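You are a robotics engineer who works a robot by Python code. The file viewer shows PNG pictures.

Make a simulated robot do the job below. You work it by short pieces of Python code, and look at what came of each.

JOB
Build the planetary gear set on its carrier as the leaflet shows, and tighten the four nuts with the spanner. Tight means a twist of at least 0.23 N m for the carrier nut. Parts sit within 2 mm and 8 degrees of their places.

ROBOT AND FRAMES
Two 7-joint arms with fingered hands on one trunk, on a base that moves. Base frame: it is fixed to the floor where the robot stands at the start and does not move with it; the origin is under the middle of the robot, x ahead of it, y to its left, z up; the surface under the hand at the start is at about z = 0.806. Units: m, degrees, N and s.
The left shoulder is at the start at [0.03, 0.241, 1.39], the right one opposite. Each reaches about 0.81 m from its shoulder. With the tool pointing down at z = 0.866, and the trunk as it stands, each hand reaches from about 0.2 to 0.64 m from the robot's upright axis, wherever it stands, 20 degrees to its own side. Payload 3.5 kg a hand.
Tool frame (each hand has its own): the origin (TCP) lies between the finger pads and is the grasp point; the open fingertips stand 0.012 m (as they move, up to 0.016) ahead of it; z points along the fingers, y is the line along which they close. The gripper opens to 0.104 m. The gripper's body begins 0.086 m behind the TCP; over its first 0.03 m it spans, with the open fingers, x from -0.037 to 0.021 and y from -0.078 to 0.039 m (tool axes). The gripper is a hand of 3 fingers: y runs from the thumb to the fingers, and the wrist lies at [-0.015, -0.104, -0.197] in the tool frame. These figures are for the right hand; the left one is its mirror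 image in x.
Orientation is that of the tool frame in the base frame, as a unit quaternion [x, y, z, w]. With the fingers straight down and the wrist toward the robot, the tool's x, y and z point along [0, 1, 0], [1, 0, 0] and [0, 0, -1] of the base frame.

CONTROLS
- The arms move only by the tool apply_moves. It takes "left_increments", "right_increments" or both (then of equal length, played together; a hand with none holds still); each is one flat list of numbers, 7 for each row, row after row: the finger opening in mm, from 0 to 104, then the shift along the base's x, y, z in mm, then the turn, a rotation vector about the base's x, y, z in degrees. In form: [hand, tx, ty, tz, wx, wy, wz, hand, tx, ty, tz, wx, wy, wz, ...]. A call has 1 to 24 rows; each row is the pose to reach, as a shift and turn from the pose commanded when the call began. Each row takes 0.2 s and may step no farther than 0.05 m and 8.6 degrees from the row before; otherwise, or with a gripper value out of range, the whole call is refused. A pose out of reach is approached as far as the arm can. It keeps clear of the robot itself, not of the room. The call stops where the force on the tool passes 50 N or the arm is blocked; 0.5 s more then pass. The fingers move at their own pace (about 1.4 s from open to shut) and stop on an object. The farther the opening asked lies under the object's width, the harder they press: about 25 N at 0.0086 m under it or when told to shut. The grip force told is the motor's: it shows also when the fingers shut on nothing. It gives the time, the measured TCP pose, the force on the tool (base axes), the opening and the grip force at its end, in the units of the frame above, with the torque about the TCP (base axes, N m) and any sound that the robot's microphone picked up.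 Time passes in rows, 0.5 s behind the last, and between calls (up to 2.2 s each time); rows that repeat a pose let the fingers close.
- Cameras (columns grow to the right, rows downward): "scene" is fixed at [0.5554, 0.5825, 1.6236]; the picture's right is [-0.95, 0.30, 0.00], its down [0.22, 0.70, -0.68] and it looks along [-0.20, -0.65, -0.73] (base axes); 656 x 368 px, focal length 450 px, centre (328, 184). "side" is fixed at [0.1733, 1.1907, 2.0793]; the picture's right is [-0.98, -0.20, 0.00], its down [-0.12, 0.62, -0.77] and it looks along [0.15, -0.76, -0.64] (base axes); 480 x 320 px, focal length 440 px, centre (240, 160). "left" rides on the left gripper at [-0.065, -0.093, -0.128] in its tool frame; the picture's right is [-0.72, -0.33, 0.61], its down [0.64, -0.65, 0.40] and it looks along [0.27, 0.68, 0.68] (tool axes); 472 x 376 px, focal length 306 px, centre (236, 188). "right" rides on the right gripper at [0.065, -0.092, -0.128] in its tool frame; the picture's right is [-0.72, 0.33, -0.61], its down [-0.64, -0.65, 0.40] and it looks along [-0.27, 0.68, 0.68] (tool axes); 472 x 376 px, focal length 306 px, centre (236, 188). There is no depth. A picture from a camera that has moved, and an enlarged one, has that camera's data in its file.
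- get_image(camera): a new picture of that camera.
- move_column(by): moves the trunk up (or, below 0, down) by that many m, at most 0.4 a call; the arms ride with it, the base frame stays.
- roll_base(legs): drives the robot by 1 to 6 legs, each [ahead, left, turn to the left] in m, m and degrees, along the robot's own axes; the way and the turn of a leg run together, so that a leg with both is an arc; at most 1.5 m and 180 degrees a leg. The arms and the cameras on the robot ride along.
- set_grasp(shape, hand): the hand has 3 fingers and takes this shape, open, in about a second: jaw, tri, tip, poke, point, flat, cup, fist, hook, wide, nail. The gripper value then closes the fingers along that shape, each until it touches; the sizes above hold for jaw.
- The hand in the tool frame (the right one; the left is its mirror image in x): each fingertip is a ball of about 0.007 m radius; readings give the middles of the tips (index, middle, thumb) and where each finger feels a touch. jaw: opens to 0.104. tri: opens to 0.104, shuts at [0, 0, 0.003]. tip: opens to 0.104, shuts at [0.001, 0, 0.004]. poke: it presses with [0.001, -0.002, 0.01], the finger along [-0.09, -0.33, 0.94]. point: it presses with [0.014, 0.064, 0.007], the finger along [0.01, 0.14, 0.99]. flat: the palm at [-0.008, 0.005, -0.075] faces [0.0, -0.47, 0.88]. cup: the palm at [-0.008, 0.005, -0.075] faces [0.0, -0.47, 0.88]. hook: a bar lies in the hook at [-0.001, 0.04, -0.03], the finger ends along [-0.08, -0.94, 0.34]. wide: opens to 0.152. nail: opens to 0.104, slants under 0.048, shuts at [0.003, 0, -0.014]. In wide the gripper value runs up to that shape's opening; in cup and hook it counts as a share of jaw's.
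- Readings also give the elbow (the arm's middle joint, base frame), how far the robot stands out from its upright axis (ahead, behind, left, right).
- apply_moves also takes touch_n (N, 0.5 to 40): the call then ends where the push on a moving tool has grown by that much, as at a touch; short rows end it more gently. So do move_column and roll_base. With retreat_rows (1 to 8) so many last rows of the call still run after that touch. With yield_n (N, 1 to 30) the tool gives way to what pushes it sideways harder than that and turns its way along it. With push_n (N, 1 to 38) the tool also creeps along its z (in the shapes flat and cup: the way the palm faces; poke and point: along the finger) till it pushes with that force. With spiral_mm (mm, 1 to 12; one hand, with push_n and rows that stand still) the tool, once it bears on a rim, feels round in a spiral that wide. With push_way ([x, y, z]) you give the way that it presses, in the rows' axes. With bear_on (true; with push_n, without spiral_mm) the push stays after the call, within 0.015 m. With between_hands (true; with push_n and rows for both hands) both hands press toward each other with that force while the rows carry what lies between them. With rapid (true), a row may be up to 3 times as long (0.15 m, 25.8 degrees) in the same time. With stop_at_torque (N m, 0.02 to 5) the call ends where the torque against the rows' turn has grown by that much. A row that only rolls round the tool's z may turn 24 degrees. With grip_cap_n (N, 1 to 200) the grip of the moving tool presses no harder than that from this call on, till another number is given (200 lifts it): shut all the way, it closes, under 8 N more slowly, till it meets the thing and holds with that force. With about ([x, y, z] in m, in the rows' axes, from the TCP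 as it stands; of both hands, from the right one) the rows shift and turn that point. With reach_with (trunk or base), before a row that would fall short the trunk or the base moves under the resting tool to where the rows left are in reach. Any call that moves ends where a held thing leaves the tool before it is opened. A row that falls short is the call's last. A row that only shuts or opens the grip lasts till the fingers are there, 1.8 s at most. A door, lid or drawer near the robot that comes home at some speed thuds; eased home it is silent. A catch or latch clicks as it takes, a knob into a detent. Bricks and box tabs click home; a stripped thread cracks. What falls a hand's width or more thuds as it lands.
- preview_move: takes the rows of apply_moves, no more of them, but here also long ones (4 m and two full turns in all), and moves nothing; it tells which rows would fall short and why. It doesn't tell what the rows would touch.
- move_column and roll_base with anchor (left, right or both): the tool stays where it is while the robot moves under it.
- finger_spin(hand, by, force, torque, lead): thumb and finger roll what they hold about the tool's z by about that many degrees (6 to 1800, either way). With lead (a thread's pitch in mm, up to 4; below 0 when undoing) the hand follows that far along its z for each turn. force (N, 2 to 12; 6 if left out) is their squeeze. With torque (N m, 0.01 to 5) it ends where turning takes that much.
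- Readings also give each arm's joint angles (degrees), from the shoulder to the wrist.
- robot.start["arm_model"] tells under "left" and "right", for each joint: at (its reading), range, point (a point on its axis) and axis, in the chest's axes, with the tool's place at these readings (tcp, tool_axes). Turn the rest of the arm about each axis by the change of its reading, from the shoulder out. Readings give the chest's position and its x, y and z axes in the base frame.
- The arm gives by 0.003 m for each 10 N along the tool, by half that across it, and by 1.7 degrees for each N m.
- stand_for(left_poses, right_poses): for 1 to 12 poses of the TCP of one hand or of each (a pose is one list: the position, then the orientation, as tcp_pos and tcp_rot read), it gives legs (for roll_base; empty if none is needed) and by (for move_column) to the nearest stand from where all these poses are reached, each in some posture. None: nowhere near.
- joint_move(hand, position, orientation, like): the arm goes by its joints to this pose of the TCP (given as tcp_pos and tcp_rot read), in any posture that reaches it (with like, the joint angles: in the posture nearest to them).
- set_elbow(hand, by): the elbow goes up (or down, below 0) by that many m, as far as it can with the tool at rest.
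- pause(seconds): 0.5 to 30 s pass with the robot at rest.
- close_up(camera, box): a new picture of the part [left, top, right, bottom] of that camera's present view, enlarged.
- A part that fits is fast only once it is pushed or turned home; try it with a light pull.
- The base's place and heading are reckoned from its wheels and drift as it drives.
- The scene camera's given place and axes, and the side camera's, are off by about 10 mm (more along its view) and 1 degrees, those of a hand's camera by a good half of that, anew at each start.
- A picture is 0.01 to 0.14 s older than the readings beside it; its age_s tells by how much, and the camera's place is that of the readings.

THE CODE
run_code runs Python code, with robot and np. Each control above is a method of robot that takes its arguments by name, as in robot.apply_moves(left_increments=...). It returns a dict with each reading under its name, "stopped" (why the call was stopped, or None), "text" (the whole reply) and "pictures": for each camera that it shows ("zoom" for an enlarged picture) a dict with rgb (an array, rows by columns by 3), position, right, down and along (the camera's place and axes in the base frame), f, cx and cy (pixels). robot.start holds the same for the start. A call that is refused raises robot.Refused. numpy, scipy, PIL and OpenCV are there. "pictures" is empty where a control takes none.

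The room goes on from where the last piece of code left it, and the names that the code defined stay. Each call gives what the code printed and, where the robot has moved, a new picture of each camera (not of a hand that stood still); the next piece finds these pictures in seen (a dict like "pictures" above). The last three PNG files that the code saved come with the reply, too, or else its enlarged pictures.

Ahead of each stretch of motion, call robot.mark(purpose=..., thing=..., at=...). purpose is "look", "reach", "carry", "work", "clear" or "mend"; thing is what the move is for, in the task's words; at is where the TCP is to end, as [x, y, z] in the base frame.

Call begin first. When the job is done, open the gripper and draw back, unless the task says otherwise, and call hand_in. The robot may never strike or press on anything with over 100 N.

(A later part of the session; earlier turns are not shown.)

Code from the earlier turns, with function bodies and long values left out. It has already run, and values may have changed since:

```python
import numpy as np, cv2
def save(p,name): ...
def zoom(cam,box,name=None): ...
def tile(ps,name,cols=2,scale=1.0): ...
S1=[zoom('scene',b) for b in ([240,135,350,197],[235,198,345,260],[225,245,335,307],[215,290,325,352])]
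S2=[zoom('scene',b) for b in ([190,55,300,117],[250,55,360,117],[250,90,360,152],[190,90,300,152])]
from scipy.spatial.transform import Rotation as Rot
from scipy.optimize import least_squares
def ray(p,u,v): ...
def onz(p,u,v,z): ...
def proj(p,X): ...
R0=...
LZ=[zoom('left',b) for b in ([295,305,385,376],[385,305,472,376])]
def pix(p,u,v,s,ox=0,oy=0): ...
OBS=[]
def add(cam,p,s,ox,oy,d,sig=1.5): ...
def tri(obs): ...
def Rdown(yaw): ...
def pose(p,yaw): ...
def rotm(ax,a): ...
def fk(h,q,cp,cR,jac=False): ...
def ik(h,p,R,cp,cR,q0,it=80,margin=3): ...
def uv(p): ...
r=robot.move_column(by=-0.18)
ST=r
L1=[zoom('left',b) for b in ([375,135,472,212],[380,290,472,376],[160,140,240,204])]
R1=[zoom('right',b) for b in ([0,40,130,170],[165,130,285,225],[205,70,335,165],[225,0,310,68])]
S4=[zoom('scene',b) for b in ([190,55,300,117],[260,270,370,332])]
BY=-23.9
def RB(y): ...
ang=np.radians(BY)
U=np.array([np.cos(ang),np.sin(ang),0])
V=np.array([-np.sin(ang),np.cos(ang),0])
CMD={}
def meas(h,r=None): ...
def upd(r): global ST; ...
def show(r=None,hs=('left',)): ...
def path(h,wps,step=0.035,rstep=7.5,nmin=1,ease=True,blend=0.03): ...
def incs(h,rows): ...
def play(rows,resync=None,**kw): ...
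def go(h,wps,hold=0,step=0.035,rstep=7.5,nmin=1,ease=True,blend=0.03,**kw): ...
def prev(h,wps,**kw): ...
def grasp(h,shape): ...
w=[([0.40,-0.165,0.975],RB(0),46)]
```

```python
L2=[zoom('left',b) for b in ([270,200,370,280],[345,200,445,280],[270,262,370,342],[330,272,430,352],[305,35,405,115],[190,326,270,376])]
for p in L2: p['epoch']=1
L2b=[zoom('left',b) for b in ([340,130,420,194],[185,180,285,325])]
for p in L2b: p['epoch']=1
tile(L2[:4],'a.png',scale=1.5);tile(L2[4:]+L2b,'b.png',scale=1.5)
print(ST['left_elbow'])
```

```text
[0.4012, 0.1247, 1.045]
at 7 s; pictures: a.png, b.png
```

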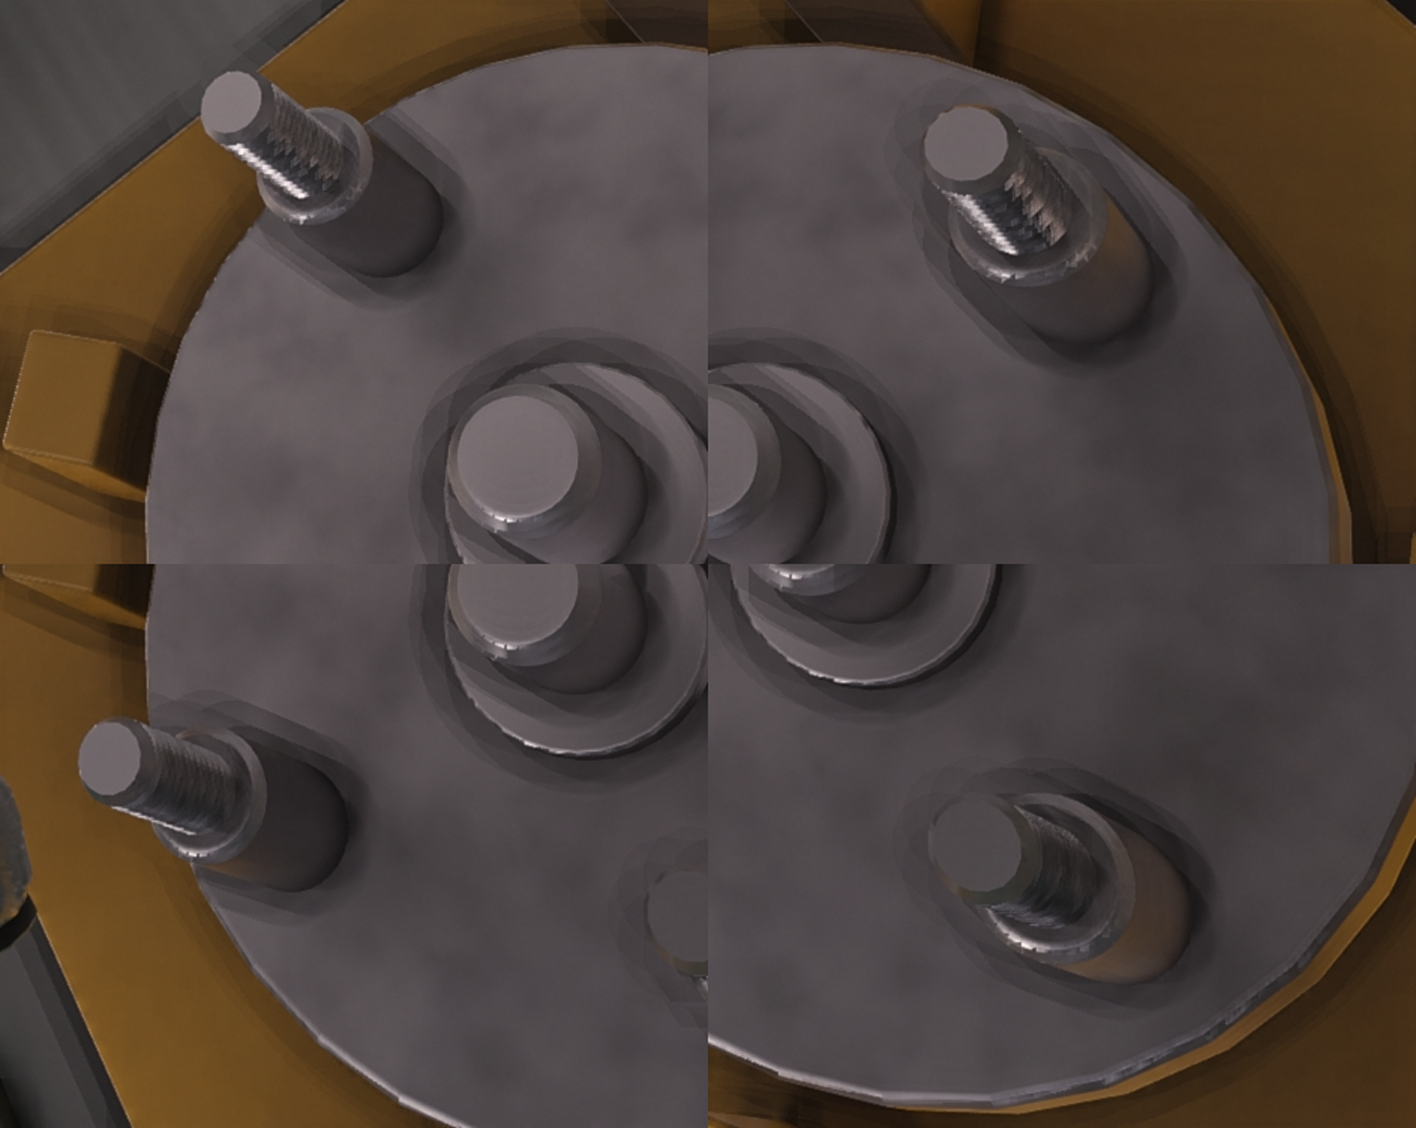

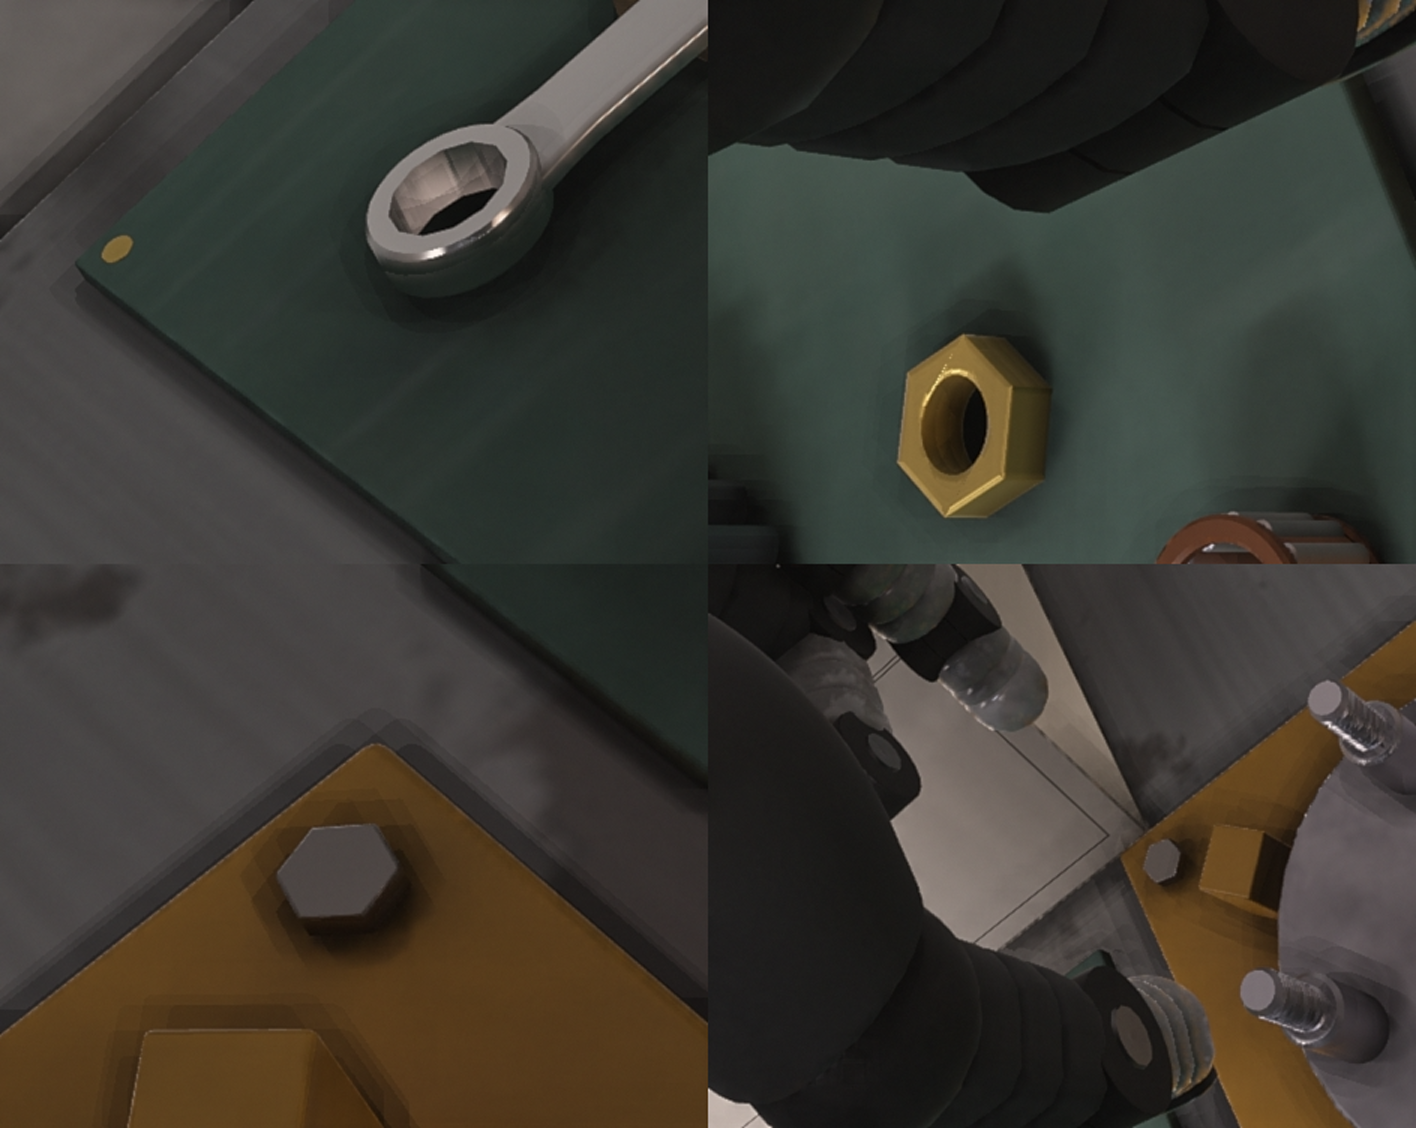

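```python
add('left',L2[0],1.5,0,0,dict(B=(231,101),O=(517,455)))
add('left',L2[1],1.5,708,0,dict(D=(966,143)))
add('left',L2[2],1.5,0,564,dict(A=(110,761)))
add('left',L2[3],1.5,708,564,dict(C=(977,845)))
add('left',L2[4],1.5,0,0,dict(dotR_fl=(117,248),spr=(449,189)))
add('left',L2[5],1.5,708,0,dict(n1=(954,423)))
add('left',L2b[0],1.5,0,564,dict(b_fr=(337,871)))
add('left',L2b[1],1.5,708,564,dict(b_fl=(1161,861)))
# nominal mounts (camera pose in tool frame)
def camR(p): return np.array([p['right'],p['down'],p['along']]).T
MOUNT={}
for h,pic,st in(('left',L2[0],ST),('right',R1[0],ST)):
    p,R=meas(h,st);MOUNT[h]=(R.inv().apply(pic['position']-p),R.as_matrix().T@camR(pic));print(h,MOUNT[h])
TOBS=[] # fingertip obs: cam,pic,u,v,tool point,sigma(m)
TOBS.append(('left',L2b[1],(1013-708+.5)/1.5,(696-564+.5)/1.5,np.array([0.0,0.0304,0.0036]),0.0008))
COR={c:np.zeros(6) for c in('scene','left','right','side')};EP={0:np.zeros(3)};CUR=1;PTS={};VN={}
def vkey(cam,p): return (cam,)+tuple(np.round(p['position'],4))+tuple(np.round(p['along'],4))
def campose(cam,p,cor=None,ep=None,vn=None):
    cor=COR[cam] if cor is None else cor
    R=camR(p);t=np.array(p['position'])
    t=t+R@cor[:3];R=R@Rot.from_rotvec(cor[3:]).as_matrix()
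    if cam in('left','right'):
        e=p.get('epoch',0)
        if vn is not None:
            c=t+R@np.array([0,0.033,0.167]);Rv=Rot.from_rotvec(vn[3:]).as_matrix();t=c+Rv@(t-c)+vn[:3];R=Rv@R
        if e!=CUR:
            d=(EP if ep is None else ep)[e];Rz=rotm([0,0,1],d[2]);t=Rz@t+[d[0],d[1],0];R=Rz@R
    return t,R
def fix(cam,p):
    t,R=campose(cam,p);q=dict(p);q.update(position=t,right=R[:,0],down=R[:,1],along=R[:,2]);return q
GROUPS=[['A','B','C','D'],['dotL_fl','dotL_fr','dotL_nl','dotL_nr','dotR_fl','dotR_fr','dotR_nl'],['b_fl','b_fr','b_nl','b_nr'],['w1','w2','w3','w4'],['c1','c2','c3','c4'],['pl1','pl2','pl3','pl4'],['n1','n2','n3','n4'],['peg1','peg2','peg3','peg4'],['sp_l','sp_n','sp_f','sp_r']]
ZPRI={}   # name->(z,sigma)
PPRI={}   # name->(xyz,sigma)
def bundle(verbose=True):
    names=sorted(set(o[4] for o in OBS));views=sorted(set(vkey(o[0],o[1]) for o in OBS if o[0] in('left','right')))
    cams=['scene','left','right'];eps=sorted(EP)
    X0=[]
    for n in names:
        if n in PTS: X0.append(PTS[n]);continue
        ob=[o for o in OBS if o[4]==n]
        X0.append(tri([(fix(o[0],o[1]),o[2],o[3]) for o in ob])[0] if len(set(vkey(o[0],o[1]) for o in ob))>1 else onz(fix(ob[0][0],ob[0][1]),ob[0][2],ob[0][3],0.825))
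    x0=np.r_[np.concatenate([COR[c] for c in cams]),np.concatenate([EP[e] for e in eps]),np.concatenate([VN.get(v,np.zeros(6)) for v in views]),np.ravel(X0)]
    ni={n:i for i,n in enumerate(names)};vi={v:i for i,v in enumerate(views)}
    keys=[vkey(o[0],o[1]) for o in OBS];first={}
    for k,o in zip(keys,OBS): first.setdefault(k,o)
    kl=list(first);kidx=np.array([kl.index(k) for k in keys]);pidx=np.array([ni[o[4]] for o in OBS])
    nrm=np.array([[(o[2]-o[1]['cx'])/o[1]['f'],(o[3]-o[1]['cy'])/o[1]['f']] for o in OBS]);wt=np.array([o[1]['f']/o[5] for o in OBS])
    def unpack(x):
        cor={c:x[6*i:6*i+6] for i,c in enumerate(cams)};k=18
        ep={e:x[k+3*i:k+3*i+3] for i,e in enumerate(eps)};k+=3*len(eps)
        vn=x[k:k+6*len(views)].reshape(-1,6);k+=6*len(views)
        return cor,ep,vn,x[k:].reshape(-1,3)
    def res(x):
        cor,ep,vn,X=unpack(x)
        po=[campose(first[k][0],first[k][1],cor[first[k][0]],ep,vn[vi[k]] if k in vi else None) for k in kl]
        T=np.array([a for a,b in po])[kidx];Rm=np.array([b for a,b in po])[kidx]
        c=np.einsum('nij,ni->nj',Rm,X[pidx]-T);r=[((c[:,:2]/c[:,2:]-nrm)*wt[:,None]).ravel()]
        for cam,p,u,v,tp,sg in TOBS:
            t,R=MOUNT[cam];t=t+R@cor[cam][:3];R=R@Rot.from_rotvec(cor[cam][3:]).as_matrix();c=R.T@(tp-t)
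            r.append((c[:2]-c[2]*np.array([(u-p['cx'])/p['f'],(v-p['cy'])/p['f']]))/sg)
        r.append(cor['scene']/np.r_[.012,.012,.02,.02,.02,.02])
        for c in('left','right'): r.append(cor[c]/np.r_[.004,.004,.006,.008,.008,.008])
        for e in eps: r.append(ep[e]/[.005,.005,.01])
        r.append((vn/np.r_[.0003,.0003,.0003,.0012,.0012,.0012]).ravel())
        for g in GROUPS:
            z=np.array([X[ni[n],2] for n in g if n in ni])
            if len(z): r.append((z-z.mean())/0.0001)
        r.append((X[:,2]-0.83)/0.1)
        for n,(z,sg) in ZPRI.items(): r.append([(X[ni[n],2]-z)/sg])
        for n,(pp,sg) in PPRI.items(): r.append((X[ni[n]]-pp)/sg)
        if all(n in ni for n in'ABCDO'): r.append((np.mean([X[ni[n],:2] for n in'ABCD'],0)-X[ni['O'],:2])/0.0001)
        return np.concatenate(r)
    s=least_squares(res,x0,x_scale=1e-3,loss='soft_l1',f_scale=2.0,max_nfev=40)
    cor,ep,vn,X=unpack(s.x);cov=np.linalg.inv(s.jac.T@s.jac);sd=np.sqrt(np.diag(cov))
    COR.update({c:cor[c].copy() for c in cor});EP.update(ep);VN.update({v:vn[vi[v]].copy() for v in views});PTS.update({n:X[ni[n]].copy() for n in names})
    rr=res(s.x)[:2*len(OBS)].reshape(-1,2)
    print('rms',np.sqrt((rr**2).mean()).round(2),'big:',[(o[0],o[4],e.round(1)) for o,e in zip(OBS,rr) if np.linalg.norm(e)>2])
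    for i,c in enumerate(cams): print(c,(cor[c][:3]*1e3).round(1),np.degrees(cor[c][3:]).round(2),'sd',(sd[6*i:6*i+3]*1e3).round(1),np.degrees(sd[6*i+3:6*i+6]).round(2))
    print('ep',ep,'view noise max',(np.abs(vn[:,:3]).max()*1e3).round(2),np.degrees(np.abs(vn[:,3:]).max()).round(2))
    if verbose:
        sdX=sd[-3*len(names):].reshape(-1,3)
        for n in names:
            if verbose is True or n in verbose: print(n,PTS[n],(sdX[ni[n]]*1e3).round(1))
bundle()
for a,b in('AD','BC','AB','BD'): print(a,b,np.linalg.norm(PTS[a]-PTS[b]))
```

```text
left (array([-0.066 , -0.0925, -0.1291]), array([[-0.7169,  0.643 ,  0.2697],
       [-0.3283, -0.6524,  0.6831],
       [ 0.6152,  0.4011,  0.6787]]))
right (array([ 0.0647, -0.0933, -0.1301]), array([[-0.7205, -0.639 , -0.2693],
       [ 0.3231, -0.6529,  0.6851],
       [-0.6136,  0.4066,  0.6769]]))
rms 0.29 big: []
scene [-17.2   7.8   2.1] [-0.13  1.45 -0.63] sd [5.1 4.7 4.2] [0.17 0.22 0.19]
left [ 1.2 -0.3 -3.3] [ 0.28  0.34 -0.32] sd [1.1 1.  3.8] [0.2  0.26 0.18]
right [-0.8  0.2 -1.2] [ 0.29 -0.05 -0.21] sd [2.2 1.9 3.4] [0.25 0.21 0.19]
ep {0: array([ 0.0002, -0.001 , -0.0054])} view noise max 0.07 0.03
A [ 0.4134 -0.1503  0.8829] [3. 1. 3.]
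B [ 0.4367 -0.2099  0.8829] [3.  0.9 3. ]
C [ 0.3544 -0.1734  0.8829] [2.9 1.  3. ]
D [ 0.3773 -0.2326  0.8829] [2.9 0.9 3. ]
O [ 0.3955 -0.1916  0.8583] [2.9 0.9 3.1]
b_fl [ 0.5014 -0.1507  0.8152] [3.1 1.1 3.2]
b_fr [ 0.4367 -0.2972  0.8152] [3.1 1.1 3.2]
b_nl [ 0.3546 -0.0866  0.8152] [3.  1.4 3.2]
b_nr [ 0.29   -0.2322  0.8152] [2.9 1.6 3.2]
c1 [0.5231 0.1784 0.8259] [3.5 2.1 3.2]
c2 [0.5001 0.1114 0.8259] [3.3 2.  3.2]
c3 [ 0.4281 -0.0493  0.8259] [3.1 1.7 3.2]
c4 [ 0.2597 -0.326   0.8259] [2.8 1.3 3.2]
dotL_fl [0.6373 0.1862 0.807 ] [3.6 2.2 3.3]
dotL_fr [ 0.5072 -0.108   0.807 ] [3.2 1.6 3.3]
dotL_nl [0.4761 0.2575 0.807 ] [3.6 2.2 3.3]
dotL_nr [ 0.3459 -0.0365  0.807 ] [3.  1.6 3.3]
dotR_fl [ 0.587  -0.4099  0.807 ] [3.4 1.5 3.3]
dotR_fr [ 0.453  -0.7132  0.807 ] [3.8 3.2 3.3]
dotR_nl [ 0.2471 -0.2597  0.807 ] [3.  1.9 3.3]
n1 [ 0.4777 -0.0334  0.8154] [3.1 1.4 3.1]
n2 [ 0.4737 -0.6063  0.8154] [3.6 2.2 3.1]
n3 [ 0.4884 -0.5699  0.8154] [3.5 2.1 3.1]
n4 [ 0.2017 -0.5613  0.8154] [3.1 2.4 3.1]
peg1 [ 0.205  -0.4239  0.8111] [2.9 1.7 3.2]
peg2 [ 0.2232 -0.383   0.8111] [2.9 1.5 3.2]
peg3 [ 0.241  -0.3421  0.8111] [2.8 1.3 3.2]
peg4 [ 0.2593 -0.301   0.8111] [2.8 1.2 3.2]
pl1 [0.5484 0.0888 0.8269] [3.4 1.8 3.2]
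pl2 [0.5798 0.1669 0.8269] [3.5 2.1 3.2]
pl3 [ 0.2116 -0.4925  0.8269] [3.  2.  3.2]
pl4 [ 0.3862 -0.6357  0.8269] [3.6 2.4 3.2]
sp_f [ 0.3379 -0.5727  0.8152] [3.3 2.1 3.1]
sp_l [ 0.3169 -0.5121  0.8152] [3.2 1.8 3.1]
sp_n [ 0.2567 -0.5334  0.8152] [3.1 2.  3.1]
sp_r [ 0.2783 -0.5938  0.8152] [3.4 2.6 3.1]
spd [ 0.2976 -0.5532  0.8289] [3.2 2.1 3.2]
spr [ 0.5111 -0.4143  0.8224] [3.3 1.3 3.2]
sun [0.4996 0.0257 0.8285] [3.2 1.7 3.3]
w1 [0.4827 0.2036 0.8209] [ 6.8 24.  50.1]
w2 [0.4523 0.1352 0.8209] [ 8.5 28.2 50.1]
w3 [0.422  0.0669 0.8209] [10.2 32.5 50.1]
w4 [ 0.3918 -0.0019  0.8209] [12.  36.8 50.1]
A D 0.08986929718141147
B C 0.08998240642484893
A B 0.06400256866667774
B D 0.06354883656935693
at 7 s; pictures: none, as the robot has not moved
```

```python
robot.mark(purpose="reach",thing="washer",at=[0.392,-0.002,0.82])
go('left',[([0.393,-0.04,0.93],None,None),([0.392,-0.002,0.862],RB(0),44)],blend=0.05);show()
def zat(cam,X,half=40,pic=None):
    """enlarged picture about world point X"""
    if cam=='scene' or cam=='side':
        p=fix(cam,robot.start['pictures'][cam]);W,H=(656,368) if cam=='scene' else (480,320)
    else:
        pp,R=meas(cam);t,Rc=MOUNT[cam];Rw=R.as_matrix()@Rc
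        p=fix(cam,dict(position=pp+R.apply(t),right=Rw[:,0],down=Rw[:,1],along=Rw[:,2],f=306.5,cx=236,cy=188,epoch=CUR));W,H=472,376
    u,v=proj(p,X)[0];hv=half*H/W
    u=np.clip(u,half,W-half);v=np.clip(v,hv,H-hv)
    z=zoom(cam,[int(round(u-half)),int(round(v-hv)),int(round(u+half)),int(round(v+hv))]);z['epoch']=CUR;z['cam']=cam
    return z
def full(cam):
    z=robot.get_image(camera=cam)['pictures'][cam];z['epoch']=CUR;z['cam']=cam;return z
L3=[zat('left',PTS['w4'],55),zat('left',PTS['c3'],50),zat('left',PTS['n1'],40),zat('left',PTS['B'],60)]
tile(L3,'a.png',scale=1.5)
```

```text
t 8.9 stopped: None
  left [ 0.3946 -0.0516  0.9265] tilt/yaw [ 0.35  0.09 -0.18] cmd-meas mm [ -2.6  49.6 -64.5] F [-0.4, -0.5, 0.3] T [0.04, 0.02, 0.04] open 0.0458 grip 0.1
   tips [[0.0, 0.0304, 0.0036], [0.0091, -0.0044, -0.0477], [-0.0004, -0.031, 0.0027]] q [57.9, 46.0, -72.7, 143.8, 26.7, -101.4, 82.0]
   | left hand out of reach, approached as far as the arm can: row 5 (row 5: joint 4 at its end (1 is at the shoulder); short by 0.022 m and 0.0 degrees)
   | left joints allow a turn about the tool's z of: [260.0, -70.0]
at 9 s; pictures: scene, left, side, a.png
```

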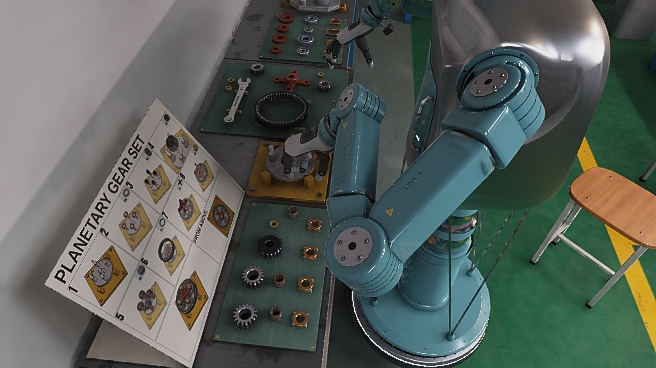

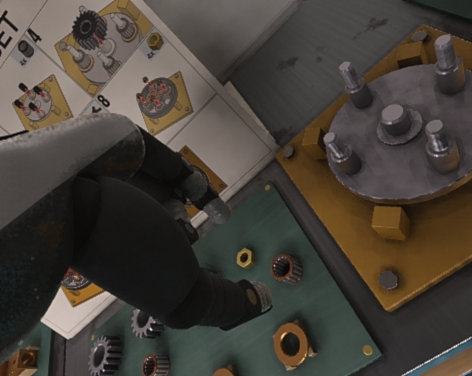

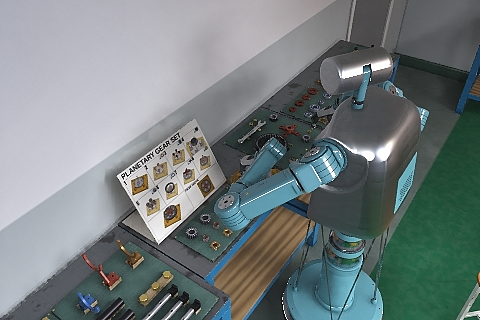

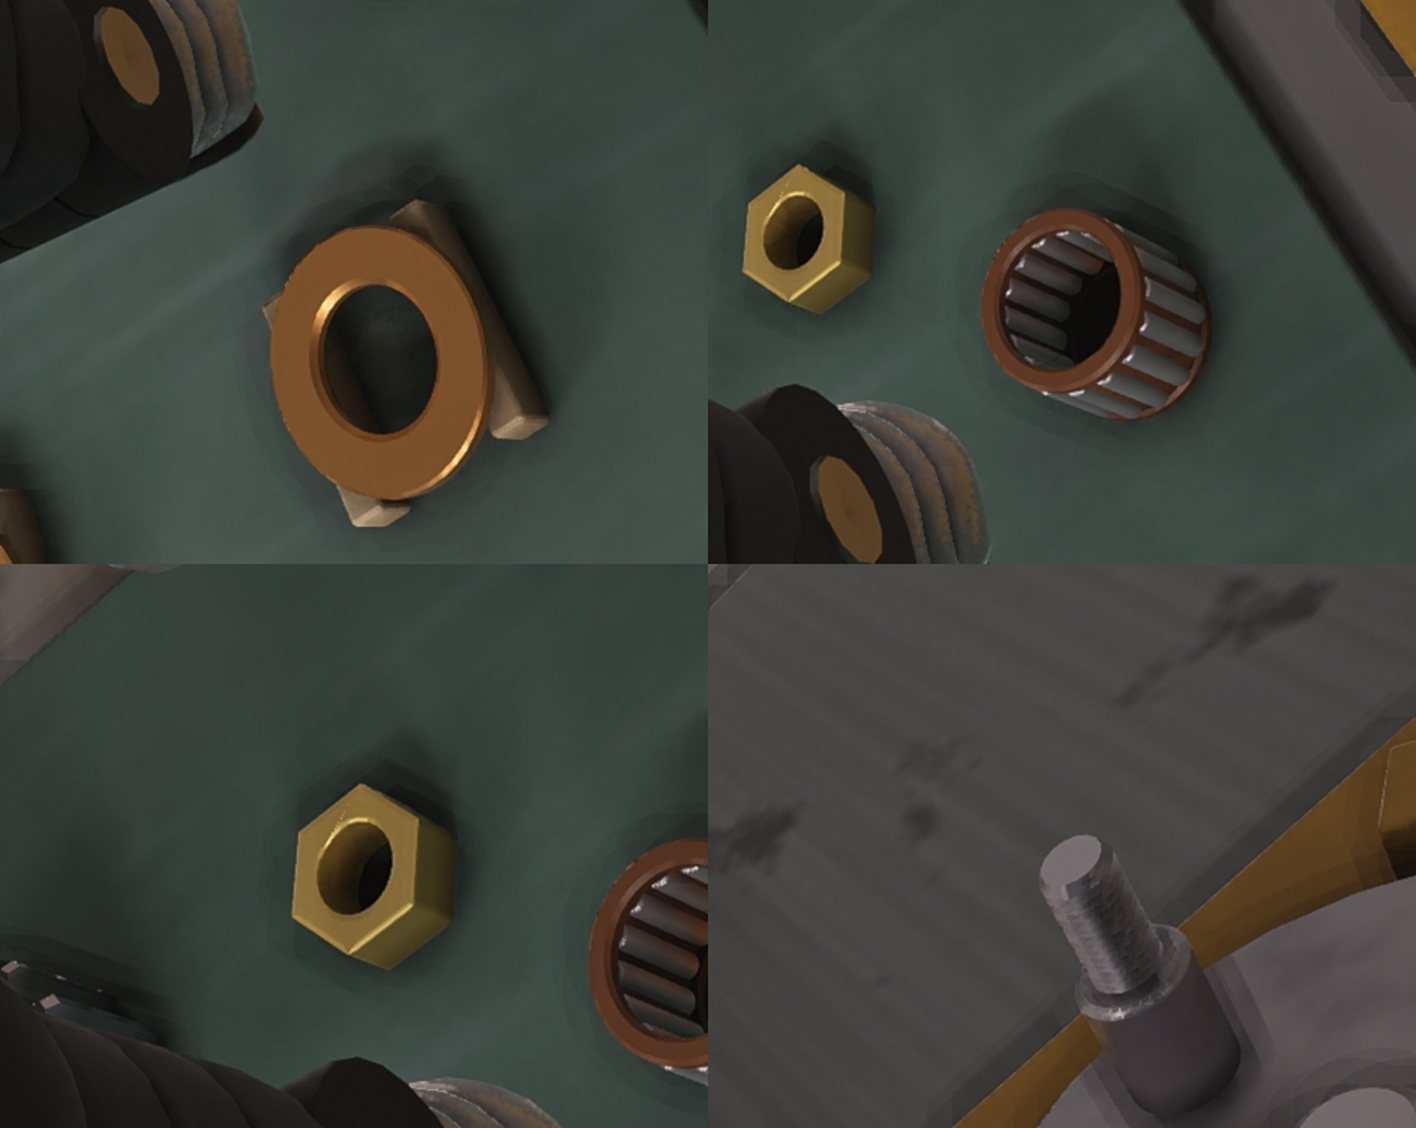

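```python
CMD['left'].update(p=meas('left')[0],R=meas('left')[1])
_play=play
def play(rows,resync=None,**kw):
    n=max(len(v) for v in rows.values())
    rows={h:list(v)+[v[-1]]*(n-len(v)) for h,v in rows.items()}
    for i in range(0,n,24):
        part={h:v[i:i+24] for h,v in rows.items()}
        r=upd(robot.apply_moves(**{h+'_increments':incs(h,v) for h,v in part.items()},**kw))
        short='out of reach' in r['text']
        r['short']=short
        for h,v in part.items():
            turned=max((w[1]*CMD[h]['R'].inv()).magnitude() for w in v)>0.005
            CMD[h]=dict(p=v[-1][0].copy(),R=v[-1][1],g=v[-1][2])
            if r['stopped'] or short or resync or 'push_n' in kw or 'yield_n' in kw:
                CMD[h]['p']=meas(h)[0]
                if (r['stopped'] and turned) or short or 'yield_n' in kw: CMD[h]['R']=meas(h)[1]
        if r['stopped'] or short: break
    return r
def mark_pts(p,names,col=(0,255,0)):
    im=p['rgb'].copy();q=fix(p['cam'],p)
    for n in names:
        u,v=proj(q,PTS[n] if isinstance(n,str) else n)[0]
        if abs(u)<3000 and abs(v)<3000: cv2.drawMarker(im,(int(round(u-.5)),int(round(v-.5))),col,cv2.MARKER_CROSS,9,1)
    return im
L3b=[zat('left',PTS['A']*.5+PTS['b_fl']*.5,55),zat('left',PTS['C']*.5+PTS['O']*.5,50),zat('left',PTS['D'],40),zat('left',PTS['b_nl']*.5+PTS['dotL_nr']*.5,65),zat('left',PTS['pl2']*.5+PTS['pl1']*.5,60),zat('left',PTS['dotL_fr'],40)]
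tile(L3b[:4],'a.png',scale=1.5);tile(L3b[4:],'b.png',scale=1.5)
cp1=np.array(ST['chest position']);cR1=np.array(ST['chest axes']).T;print(cp1,ST['trunk travel left (down, up)'])
def chest(dz):
    t=dz/-0.18;c0=np.array([-0.0007,-0.0429,1.3896]);c1=np.array([0.0328,-0.0562,1.2112])
    return c0+(c1-c0)*t,(Rot.from_euler('z',BY,degrees=True)*Rot.from_euler('y',1.55+5.55*t,degrees=True)).as_matrix()
def reach(h,p,R,dz,seeds=([20,30,0,90,20,-70,20],[50,30,-60,120,25,-100,70])):
    c,cr=chest(dz)
    return min(ik(h,np.array(p),R.as_matrix(),c,cr,s,it=45,margin=2)[1] for s in seeds)<0.0015
for dz in(-0.05,-0.1,-0.14):
    print('dz',dz)
    for n,z in(('w4',.815),('w4',.88),('w1',.815),('pl2',.82),('c3',.91),('C',.91),('D',.85),('B',.85),('B',.92)):
        print('  ',n,z,[y for y in range(-120,91,30) if reach('left',np.r_[PTS[n][:2],z],RB(y),dz)])
```

```text
[ 0.0328 -0.0562  1.2111] [-0.305, 0.449]
dz -0.05
   w4 0.815 [-120, -90, -60, -30, 0, 30, 60, 90]
   w4 0.88 [-120, -90, -60, -30, 0, 30, 60, 90]
   w1 0.815 [-120, -90, -60, -30, 0, 30, 60, 90]
   pl2 0.82 [-60, -30, 0, 30, 60, 90]
   c3 0.91 [-120, -90, -60, -30, 0, 30, 60, 90]
   C 0.91 [-120, -90, -60, -30, 0, 30, 60]
   D 0.85 [-120, -90, -60, -30, 0, 30, 60]
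   B 0.85 [-90, -60, -30, 0, 30, 60]
   B 0.92 [-120, -90, -60, -30, 0, 30, 60]
dz -0.1
   w4 0.815 [-120, -90, -60, -30, 0, 30, 60, 90]
   w4 0.88 [-120, -90, -60, -30, 0, 30, 60, 90]
   w1 0.815 [-120, -90, -60, -30, 0, 30, 60, 90]
   pl2 0.82 [-90, -60, -30, 0, 30, 60, 90]
   c3 0.91 [-120, -90, -60, -30, 0, 30, 60]
   C 0.91 [-120, -90, -60, -30, 0, 30]
   D 0.85 [-120, -90, -60, -30, 0, 30, 60]
   B 0.85 [-120, -90, -60, -30, 0, 30, 60]
   B 0.92 [-120, -90, -60, -30, 0, 30, 60]
dz -0.14
   w4 0.815 [-120, -90, -60, -30, 0, 30, 60, 90]
   w4 0.88 [-120, -90, -60, -30, 0, 30, 60]
   w1 0.815 [-120, -90, -60, -30, 0, 30, 60, 90]
   pl2 0.82 [-120, -90, -60, -30, 0, 30, 60, 90]
   c3 0.91 [-120, -90, -60, -30, 0, 30, 60]
   C 0.91 [-120, -90, -60, -30, 0, 30]
   D 0.85 [-120, -90, -60, -30, 0, 30]
   B 0.85 [-120, -90, -60, -30, 0, 30, 60]
   B 0.92 [-120, -90, -60, -30, 0, 30]
at 9 s; pictures: a.png, b.png
```

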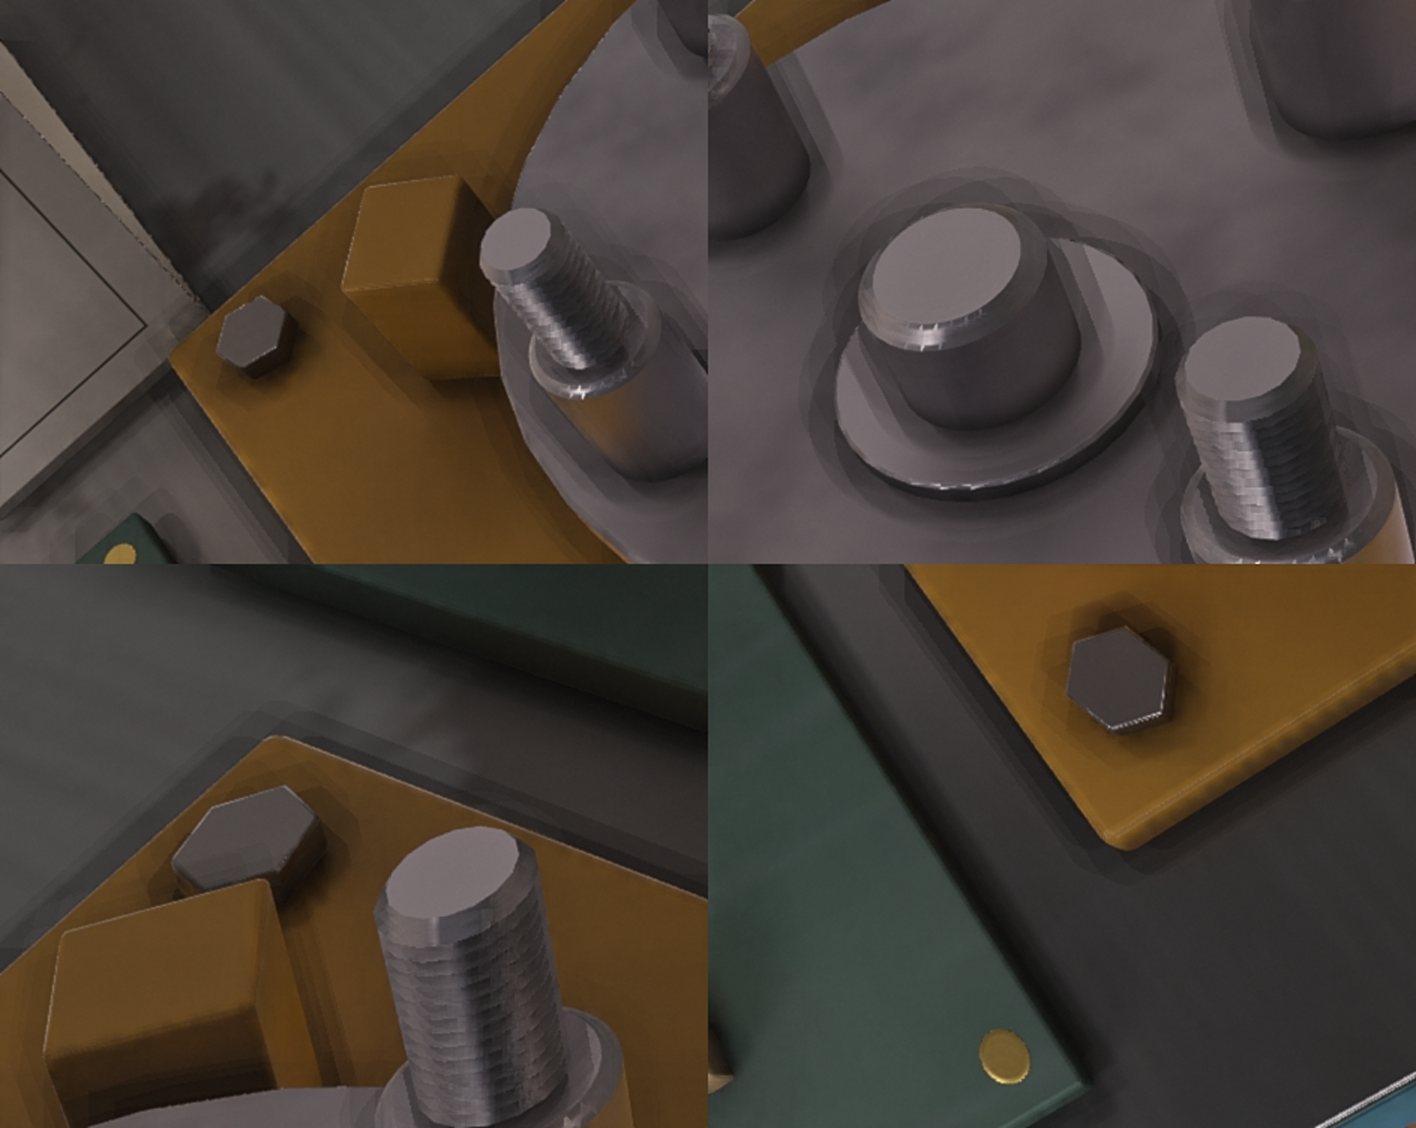

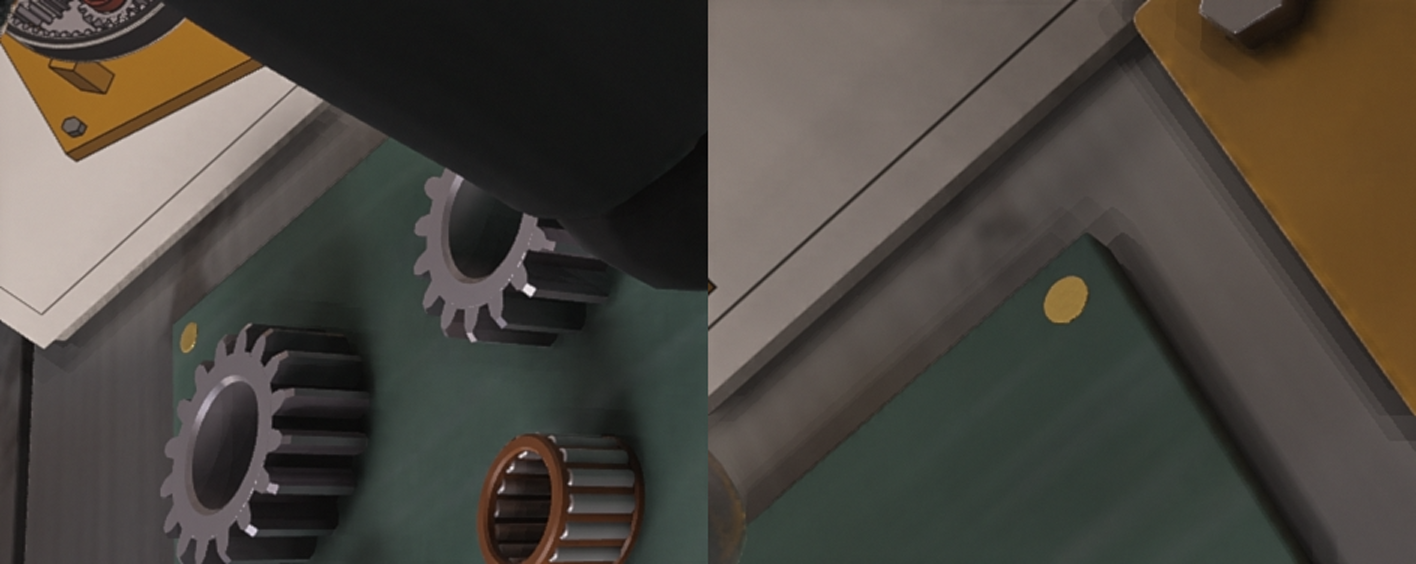

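```python
add('left',L3[0],1.5,0,0,dict(w4=(377,359)))
add('left',L3[1],1.5,708,0,dict(c3=(1060,300),n1=(793,232)))
add('left',L3[2],1.5,0,564,dict(n1=(355,865)))
add('left',L3[3],1.5,708,564,dict(B=(1071,859)))
add('left',L3b[0],1.5,0,0,dict(A=(516,238),b_fl=(250,330)))
add('left',L3b[1],1.5,708,0,dict(O=(947,265),C=(1243,359)))
add('left',L3b[2],1.5,0,564,dict(D=(452,871),b_fr=(244,838)))
add('left',L3b[3],1.5,708,564,dict(b_nl=(1117,677),dotL_nr=(1004,1056)))
add('left',L3b[4],1.5,0,0,dict(dotL_fl=(188,337),pl2=(222,444),c1=(518,503)))
add('left',L3b[5],1.5,708,0,dict(dotL_fr=(1065,299)))
bundle(['A','B','C','D','O','w1','w2','w3','w4','c3','dotL_nr','n1','sun','pl1'])
robot.mark(purpose="reach",thing="washer",at=[float(x) for x in PTS['w4']])
upd(robot.move_column(by=0.09,anchor='left'));show()
for h in('left','right'): CMD[h].update(p=meas(h)[0],R=meas(h)[1])
print(ST['chest position'],ST['chest axes'],ST['right_tcp_pos'])
w=[(PTS['w4']+[0,0,0.035],RB(0),44)]
if 'every row' in prev('left',w):
    go('left',w);show()
    L4=[zat('left',PTS['w4'],70),zat('left',PTS['c3'],60)]
    tile([mark_pts(L4[0],['w4']),mark_pts(L4[1],['c3','n1'])],'a.png',scale=1.5)
```

```text
rms 7.78 big: [('scene', 'c4', array([0.1, 2.8])), ('scene', 'c3', array([-2.4,  4.7])), ('scene', 'c1', array([   0.1, -109.3])), ('left', 'c1', array([-9.6,  0.3]))]
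scene [-13.7   9.5   4.7] [-0.08  1.26 -0.68] sd [4.2 3.7 3.2] [0.12 0.17 0.13]
left [ 1.8 -1.  -3.8] [ 0.07  0.16 -0.4 ] sd [0.9 0.9 3.8] [0.13 0.16 0.12]
right [-0.5  0.7  0.7] [ 0.53 -0.15 -0.33] sd [2.  1.8 3.3] [0.19 0.17 0.16]
ep {0: array([-0.0005, -0.0009, -0.0069])} view noise max 0.41 0.06
A [ 0.4136 -0.1502  0.8818] [2.8 0.8 2.8]
B [ 0.4371 -0.2099  0.8818] [2.9 0.9 2.8]
C [ 0.3544 -0.1735  0.8817] [2.8 0.9 2.8]
D [ 0.3776 -0.2329  0.8817] [2.8 0.9 2.8]
O [ 0.3957 -0.1916  0.8568] [2.8 0.8 2.8]
c3 [ 0.4295 -0.0488  0.8218] [3.  0.9 3.1]
dotL_nr [ 0.3458 -0.0364  0.8066] [2.8 1.  2.9]
n1 [ 0.4772 -0.0328  0.8148] [2.9 0.9 2.9]
pl1 [0.5475 0.0891 0.826 ] [3.1 1.3 2.9]
sun [0.499  0.0258 0.8261] [3.  1.2 3. ]
w1 [0.4814 0.2021 0.8168] [3.1 1.4 2.9]
w2 [0.4511 0.1334 0.8168] [3.  1.4 2.9]
w3 [0.421  0.0649 0.8168] [3.  1.3 2.9]
w4 [ 0.3904 -0.0038  0.8168] [2.9 1.  2.9]
t 10.8 stopped: None
  left [ 0.3947 -0.0535  0.9241] tilt/yaw [ 0.54  0.22 -0.08] cmd-meas mm [-0.1  1.9  2.4] F [-0.8, -0.2, 0.4] T [-0.01, -0.01, -0.01] open 0.0458 grip 0.0
   tips [[0.0, 0.0304, 0.0036], [0.0091, -0.0044, -0.0477], [-0.0004, -0.031, 0.0027]] q [48.8, 45.8, -81.7, 130.2, 14.3, -86.0, 82.8]
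[0.0143, -0.0475, 1.2978] [[0.9118, -0.4055, -0.0654], [0.4064, 0.9137, 0.0], [0.0597, -0.0266, 0.9979]] [0.1303, -0.4856, 0.9705]
preview: every row is in reach
left fingertips at the last pose, as now bent (base frame): [[0.418, -0.015, 0.85], [0.391, 0.007, 0.901], [0.362, 0.01, 0.851]]
t 12.2 stopped: None
  left [ 0.3922 -0.0029  0.8535] tilt/yaw [-0.13 -0.22  0.07] cmd-meas mm [-1.8 -0.9 -1.7] F [0.7, -0.1, 0.0] T [-0.03, 0.03, -0.05] open 0.044 grip 0.0
   tips [[0.0003, 0.0294, 0.0035], [0.0091, -0.0044, -0.0477], [-0.0002, -0.0296, 0.0026]] q [39.9, 52.8, -86.5, 124.2, 2.0, -71.4, 87.3]
   | left joints allow a turn about the tool's z of: [70.0, -60.0]
at 12 s; pictures: scene, right, left, side, a.png
```

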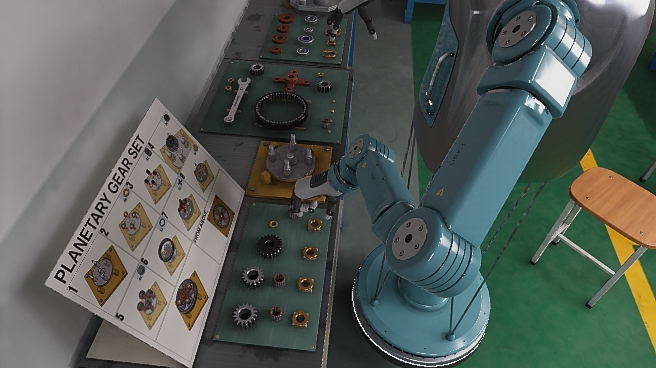

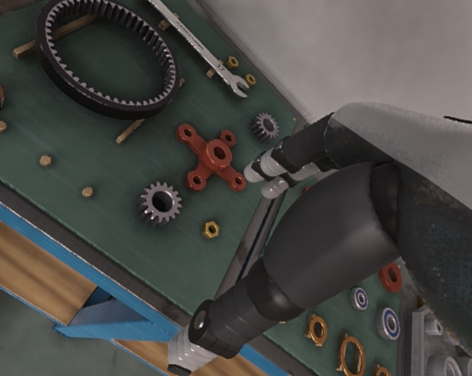

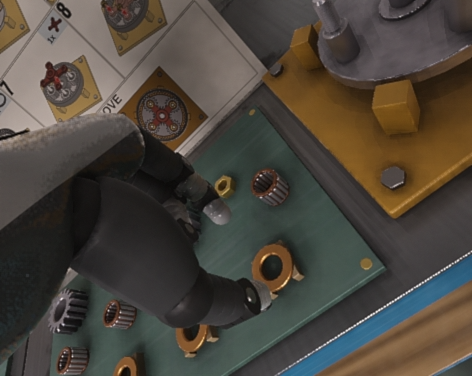

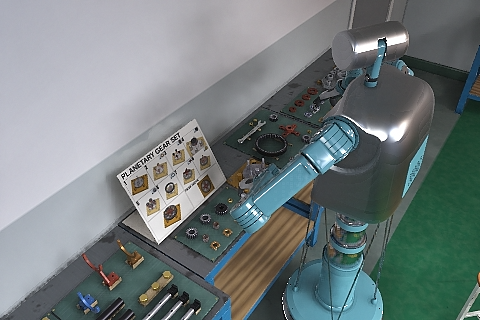

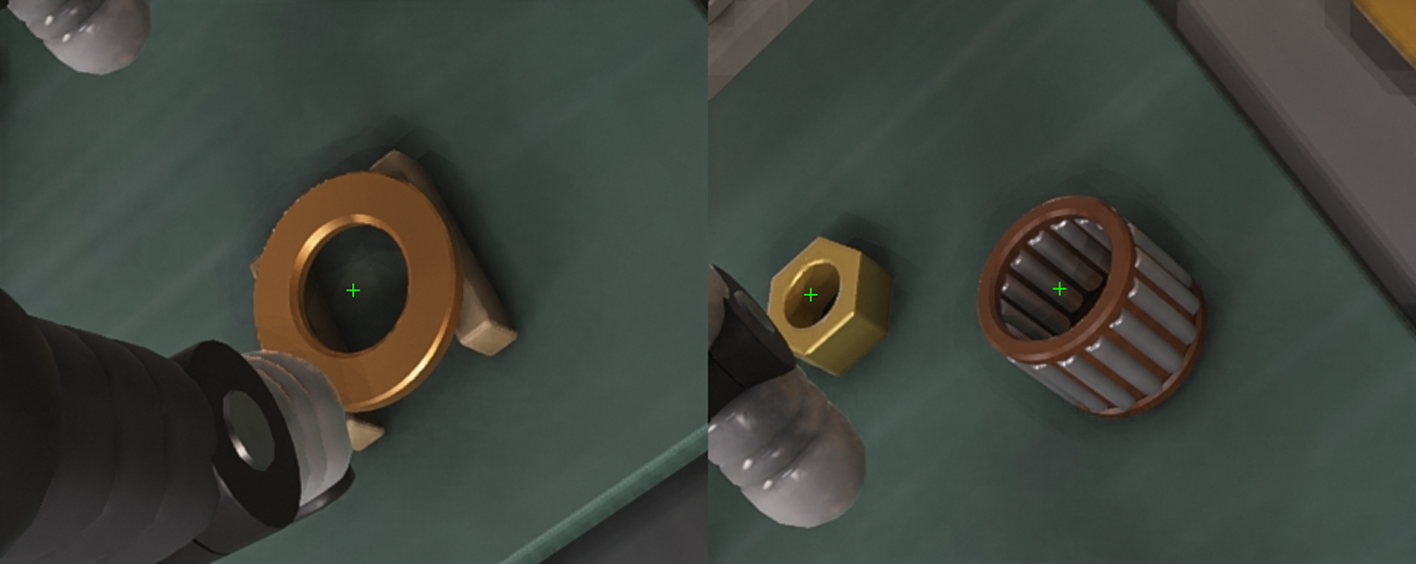

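```python
OBS[:]=[(o if not(o[0]=='left' and o[4]=='c1') else o[:4]+('c2',)+o[5:]) for o in OBS]
def sync(h):
    CMD[h].update(p=meas(h)[0],R=meas(h)[1])
from scipy.ndimage import map_coordinates,gaussian_filter,gaussian_filter1d
def samp(p,X,sm=0.8):
    q=fix(p['cam'],p);uv_=proj(q,X.reshape(-1,3))-0.5
    key='_g%g'%sm
    if key not in p: p[key]=[gaussian_filter(np.sqrt(p['rgb'][...,k].astype(float))*16,sm) for k in range(3)]
    out=np.stack([map_coordinates(g,[uv_[:,1],uv_[:,0]],order=1,mode='constant',cval=np.nan) for g in p[key]],-1)
    return out.reshape(X.shape[:-1]+(3,))
def topview(p,c,half=0.025,n=500,gain=1.0,circles=(),grid=0.005):
    """bench-aligned top view of plane z=c[2]: up=+U, left=+V"""
    a=np.linspace(half,-half,n);X=np.array(c)+a[:,None,None]*U+a[None,:,None]*V
    im=np.nan_to_num(samp(p,X,0.3));im=np.clip((im/16)**2*gain,0,255).astype(np.uint8).copy();k=(n-1)/(2*half)
    for cc,r in circles:
        d=np.array(cc)-c;x=(half-d@V)*k;y=(half-d@U)*k
        for t in np.arange(0,360,6): cv2.circle(im,(int(round(x+r*k*np.cos(np.radians(t)))),int(round(y+r*k*np.sin(np.radians(t))))),0,(0,255,0),-1)
        cv2.drawMarker(im,(int(round(x)),int(round(y))),(0,255,0),cv2.MARKER_CROSS,9,1)
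    for t in np.arange(-np.floor(half/grid)*grid,half+1e-9,grid):
        x=int(round((half-t)*k));cv2.line(im,(x,0),(x,8 if abs(t)>1e-6 else 16),(255,255,0),1);cv2.line(im,(0,x),(8 if abs(t)>1e-6 else 16,x),(255,255,0),1)
    return im
def fitc(p,c,r,w=0.0012,fixr=False,arc=None,pol=0,it=4,ret=False):
    """fit horizontal circle at height c[2]; arc=(a0,a1) degrees about bench axes; pol=+1 brighter outside"""
    c=np.array(c,float);th=np.radians(np.arange(0,360,4.) if arc is None else np.concatenate([np.arange(a,b,3.) for a,b in (arc if isinstance(arc,list) else [arc])]))
    D=np.cos(th)[:,None]*U+np.sin(th)[:,None]*V
    for k in range(it):
        s=np.linspace(-w,w,41);I=samp(p,c+D[:,None,:]*(r+s)[None,:,None]);G=np.gradient(I,axis=1)
        g=np.linalg.norm(G,axis=2) if pol==0 else np.maximum(pol*G.sum(2),0)
        ok=~np.isnan(g).any(1);g=np.nan_to_num(g);j=np.clip(g.argmax(1),1,39);i=np.arange(len(th))
        a,b,cc=g[i,j-1],g[i,j],g[i,j+1];off=np.clip(0.5*(a-cc)/np.minimum(a-2*b+cc,-1e-9),-1,1);e=s[j]+off*(s[1]-s[0])
        ok&=(b>0.25*np.median(b[ok]))&(j>1)&(j<39);E=(c+D*(r+e)[:,None])[ok]
        f=lambda x:np.linalg.norm(E[:,:2]-x[:2],axis=1)-(r if fixr else x[2])
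        sol=least_squares(f,np.r_[c[:2],r],loss='cauchy',f_scale=0.00008,x_scale=1e-3)
        c[:2]=sol.x[:2];r=r if fixr else sol.x[2];w=max(w*0.6,0.0004)
    rs=np.abs(f(sol.x));q=(rs<0.00015).sum()/len(th)
    return c,r,round(q,2)
def addc(p,name,c,sig=1.0):
    u,v=proj(fix(p['cam'],p),c)[0];OBS.append((p['cam'],p,u,v,name,sig))
for lst,cam in((S1,'scene'),(S2,'scene'),(S4,'scene'),(R0,'right'),(R1,'right'),(LZ,'left'),(L1,'left'),(L2,'left'),(L2b,'left')):
    for p in lst: p['cam']=cam
add('left',L4[0],1.5,0,0,dict(w4=(350,284)))
add('left',L4[1],1.5,708,0,dict(c3=(1056,274),n1=(811,295)))
L4b=[zat('left',PTS['b_nl']*.5+PTS['dotL_nr']*.5,80),zat('left',PTS['b_fl']*.5+PTS['dotL_fr']*.5,50),zat('left',PTS['w3']*.5+PTS['w2']*.5,65),zat('left',PTS['c1']*.5+PTS['c2']*.5,65)]
tile(L4b,'b.png',scale=1.5)
bundle(['A','O','w4','c3','n1'])
ims=[]
for p in(L4[0],L3[0],S1[1]):
    c,r,q=fitc(p,PTS['w4'],0.015,w=0.002);print('washer',c,r,q);ims.append(topview(p,PTS['w4'],0.02,440,circles=[(c,r)]))
for p in(L4[1],L3[1],S1[1]):
    c,r,q=fitc(p,PTS['c3'],0.008,w=0.002);print('cage',c,r,q);ims.append(topview(p,PTS['c3'],0.02,440,circles=[(c,r)]))
tile(ims,'a.png',cols=3)
```

```text
rms 0.35 big: []
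scene [-15.3   8.8   3.1] [-0.11  1.33 -0.69] sd [4.  3.5 2.9] [0.12 0.16 0.13]
left [ 1.5 -0.7 -3.3] [ 0.15  0.23 -0.43] sd [0.9 0.9 3.7] [0.12 0.16 0.11]
right [-0.5  0.6  0.3] [ 0.41 -0.12 -0.28] sd [2.  1.7 3.2] [0.18 0.17 0.15]
ep {0: array([-0.0002, -0.0011, -0.006 ])} view noise max 0.36 0.05
A [ 0.4138 -0.1503  0.8818] [2.8 0.8 2.7]
O [ 0.3959 -0.1917  0.8569] [2.8 0.8 2.7]
c3 [ 0.428  -0.0495  0.825 ] [2.8 0.8 2.8]
n1 [ 0.4775 -0.033   0.8143] [2.9 0.9 2.8]
w4 [ 0.3908 -0.0041  0.8169] [2.8 0.9 2.8]
washer [ 0.3911 -0.004   0.8169] 0.014859937319899204 0.68
washer [ 0.3904 -0.0044  0.8169] 0.014882716576476813 0.83
washer [ 0.3913 -0.0036  0.8169] 0.015059765398781977 0.71
cage [ 0.4278 -0.0491  0.825 ] 0.007670839007771682 0.43
cage [ 0.4278 -0.0495  0.825 ] 0.008434241248497206 0.67
cage [ 0.4282 -0.0489  0.825 ] 0.007839982082436036 0.4
at 12 s; pictures: b.png, a.png
```

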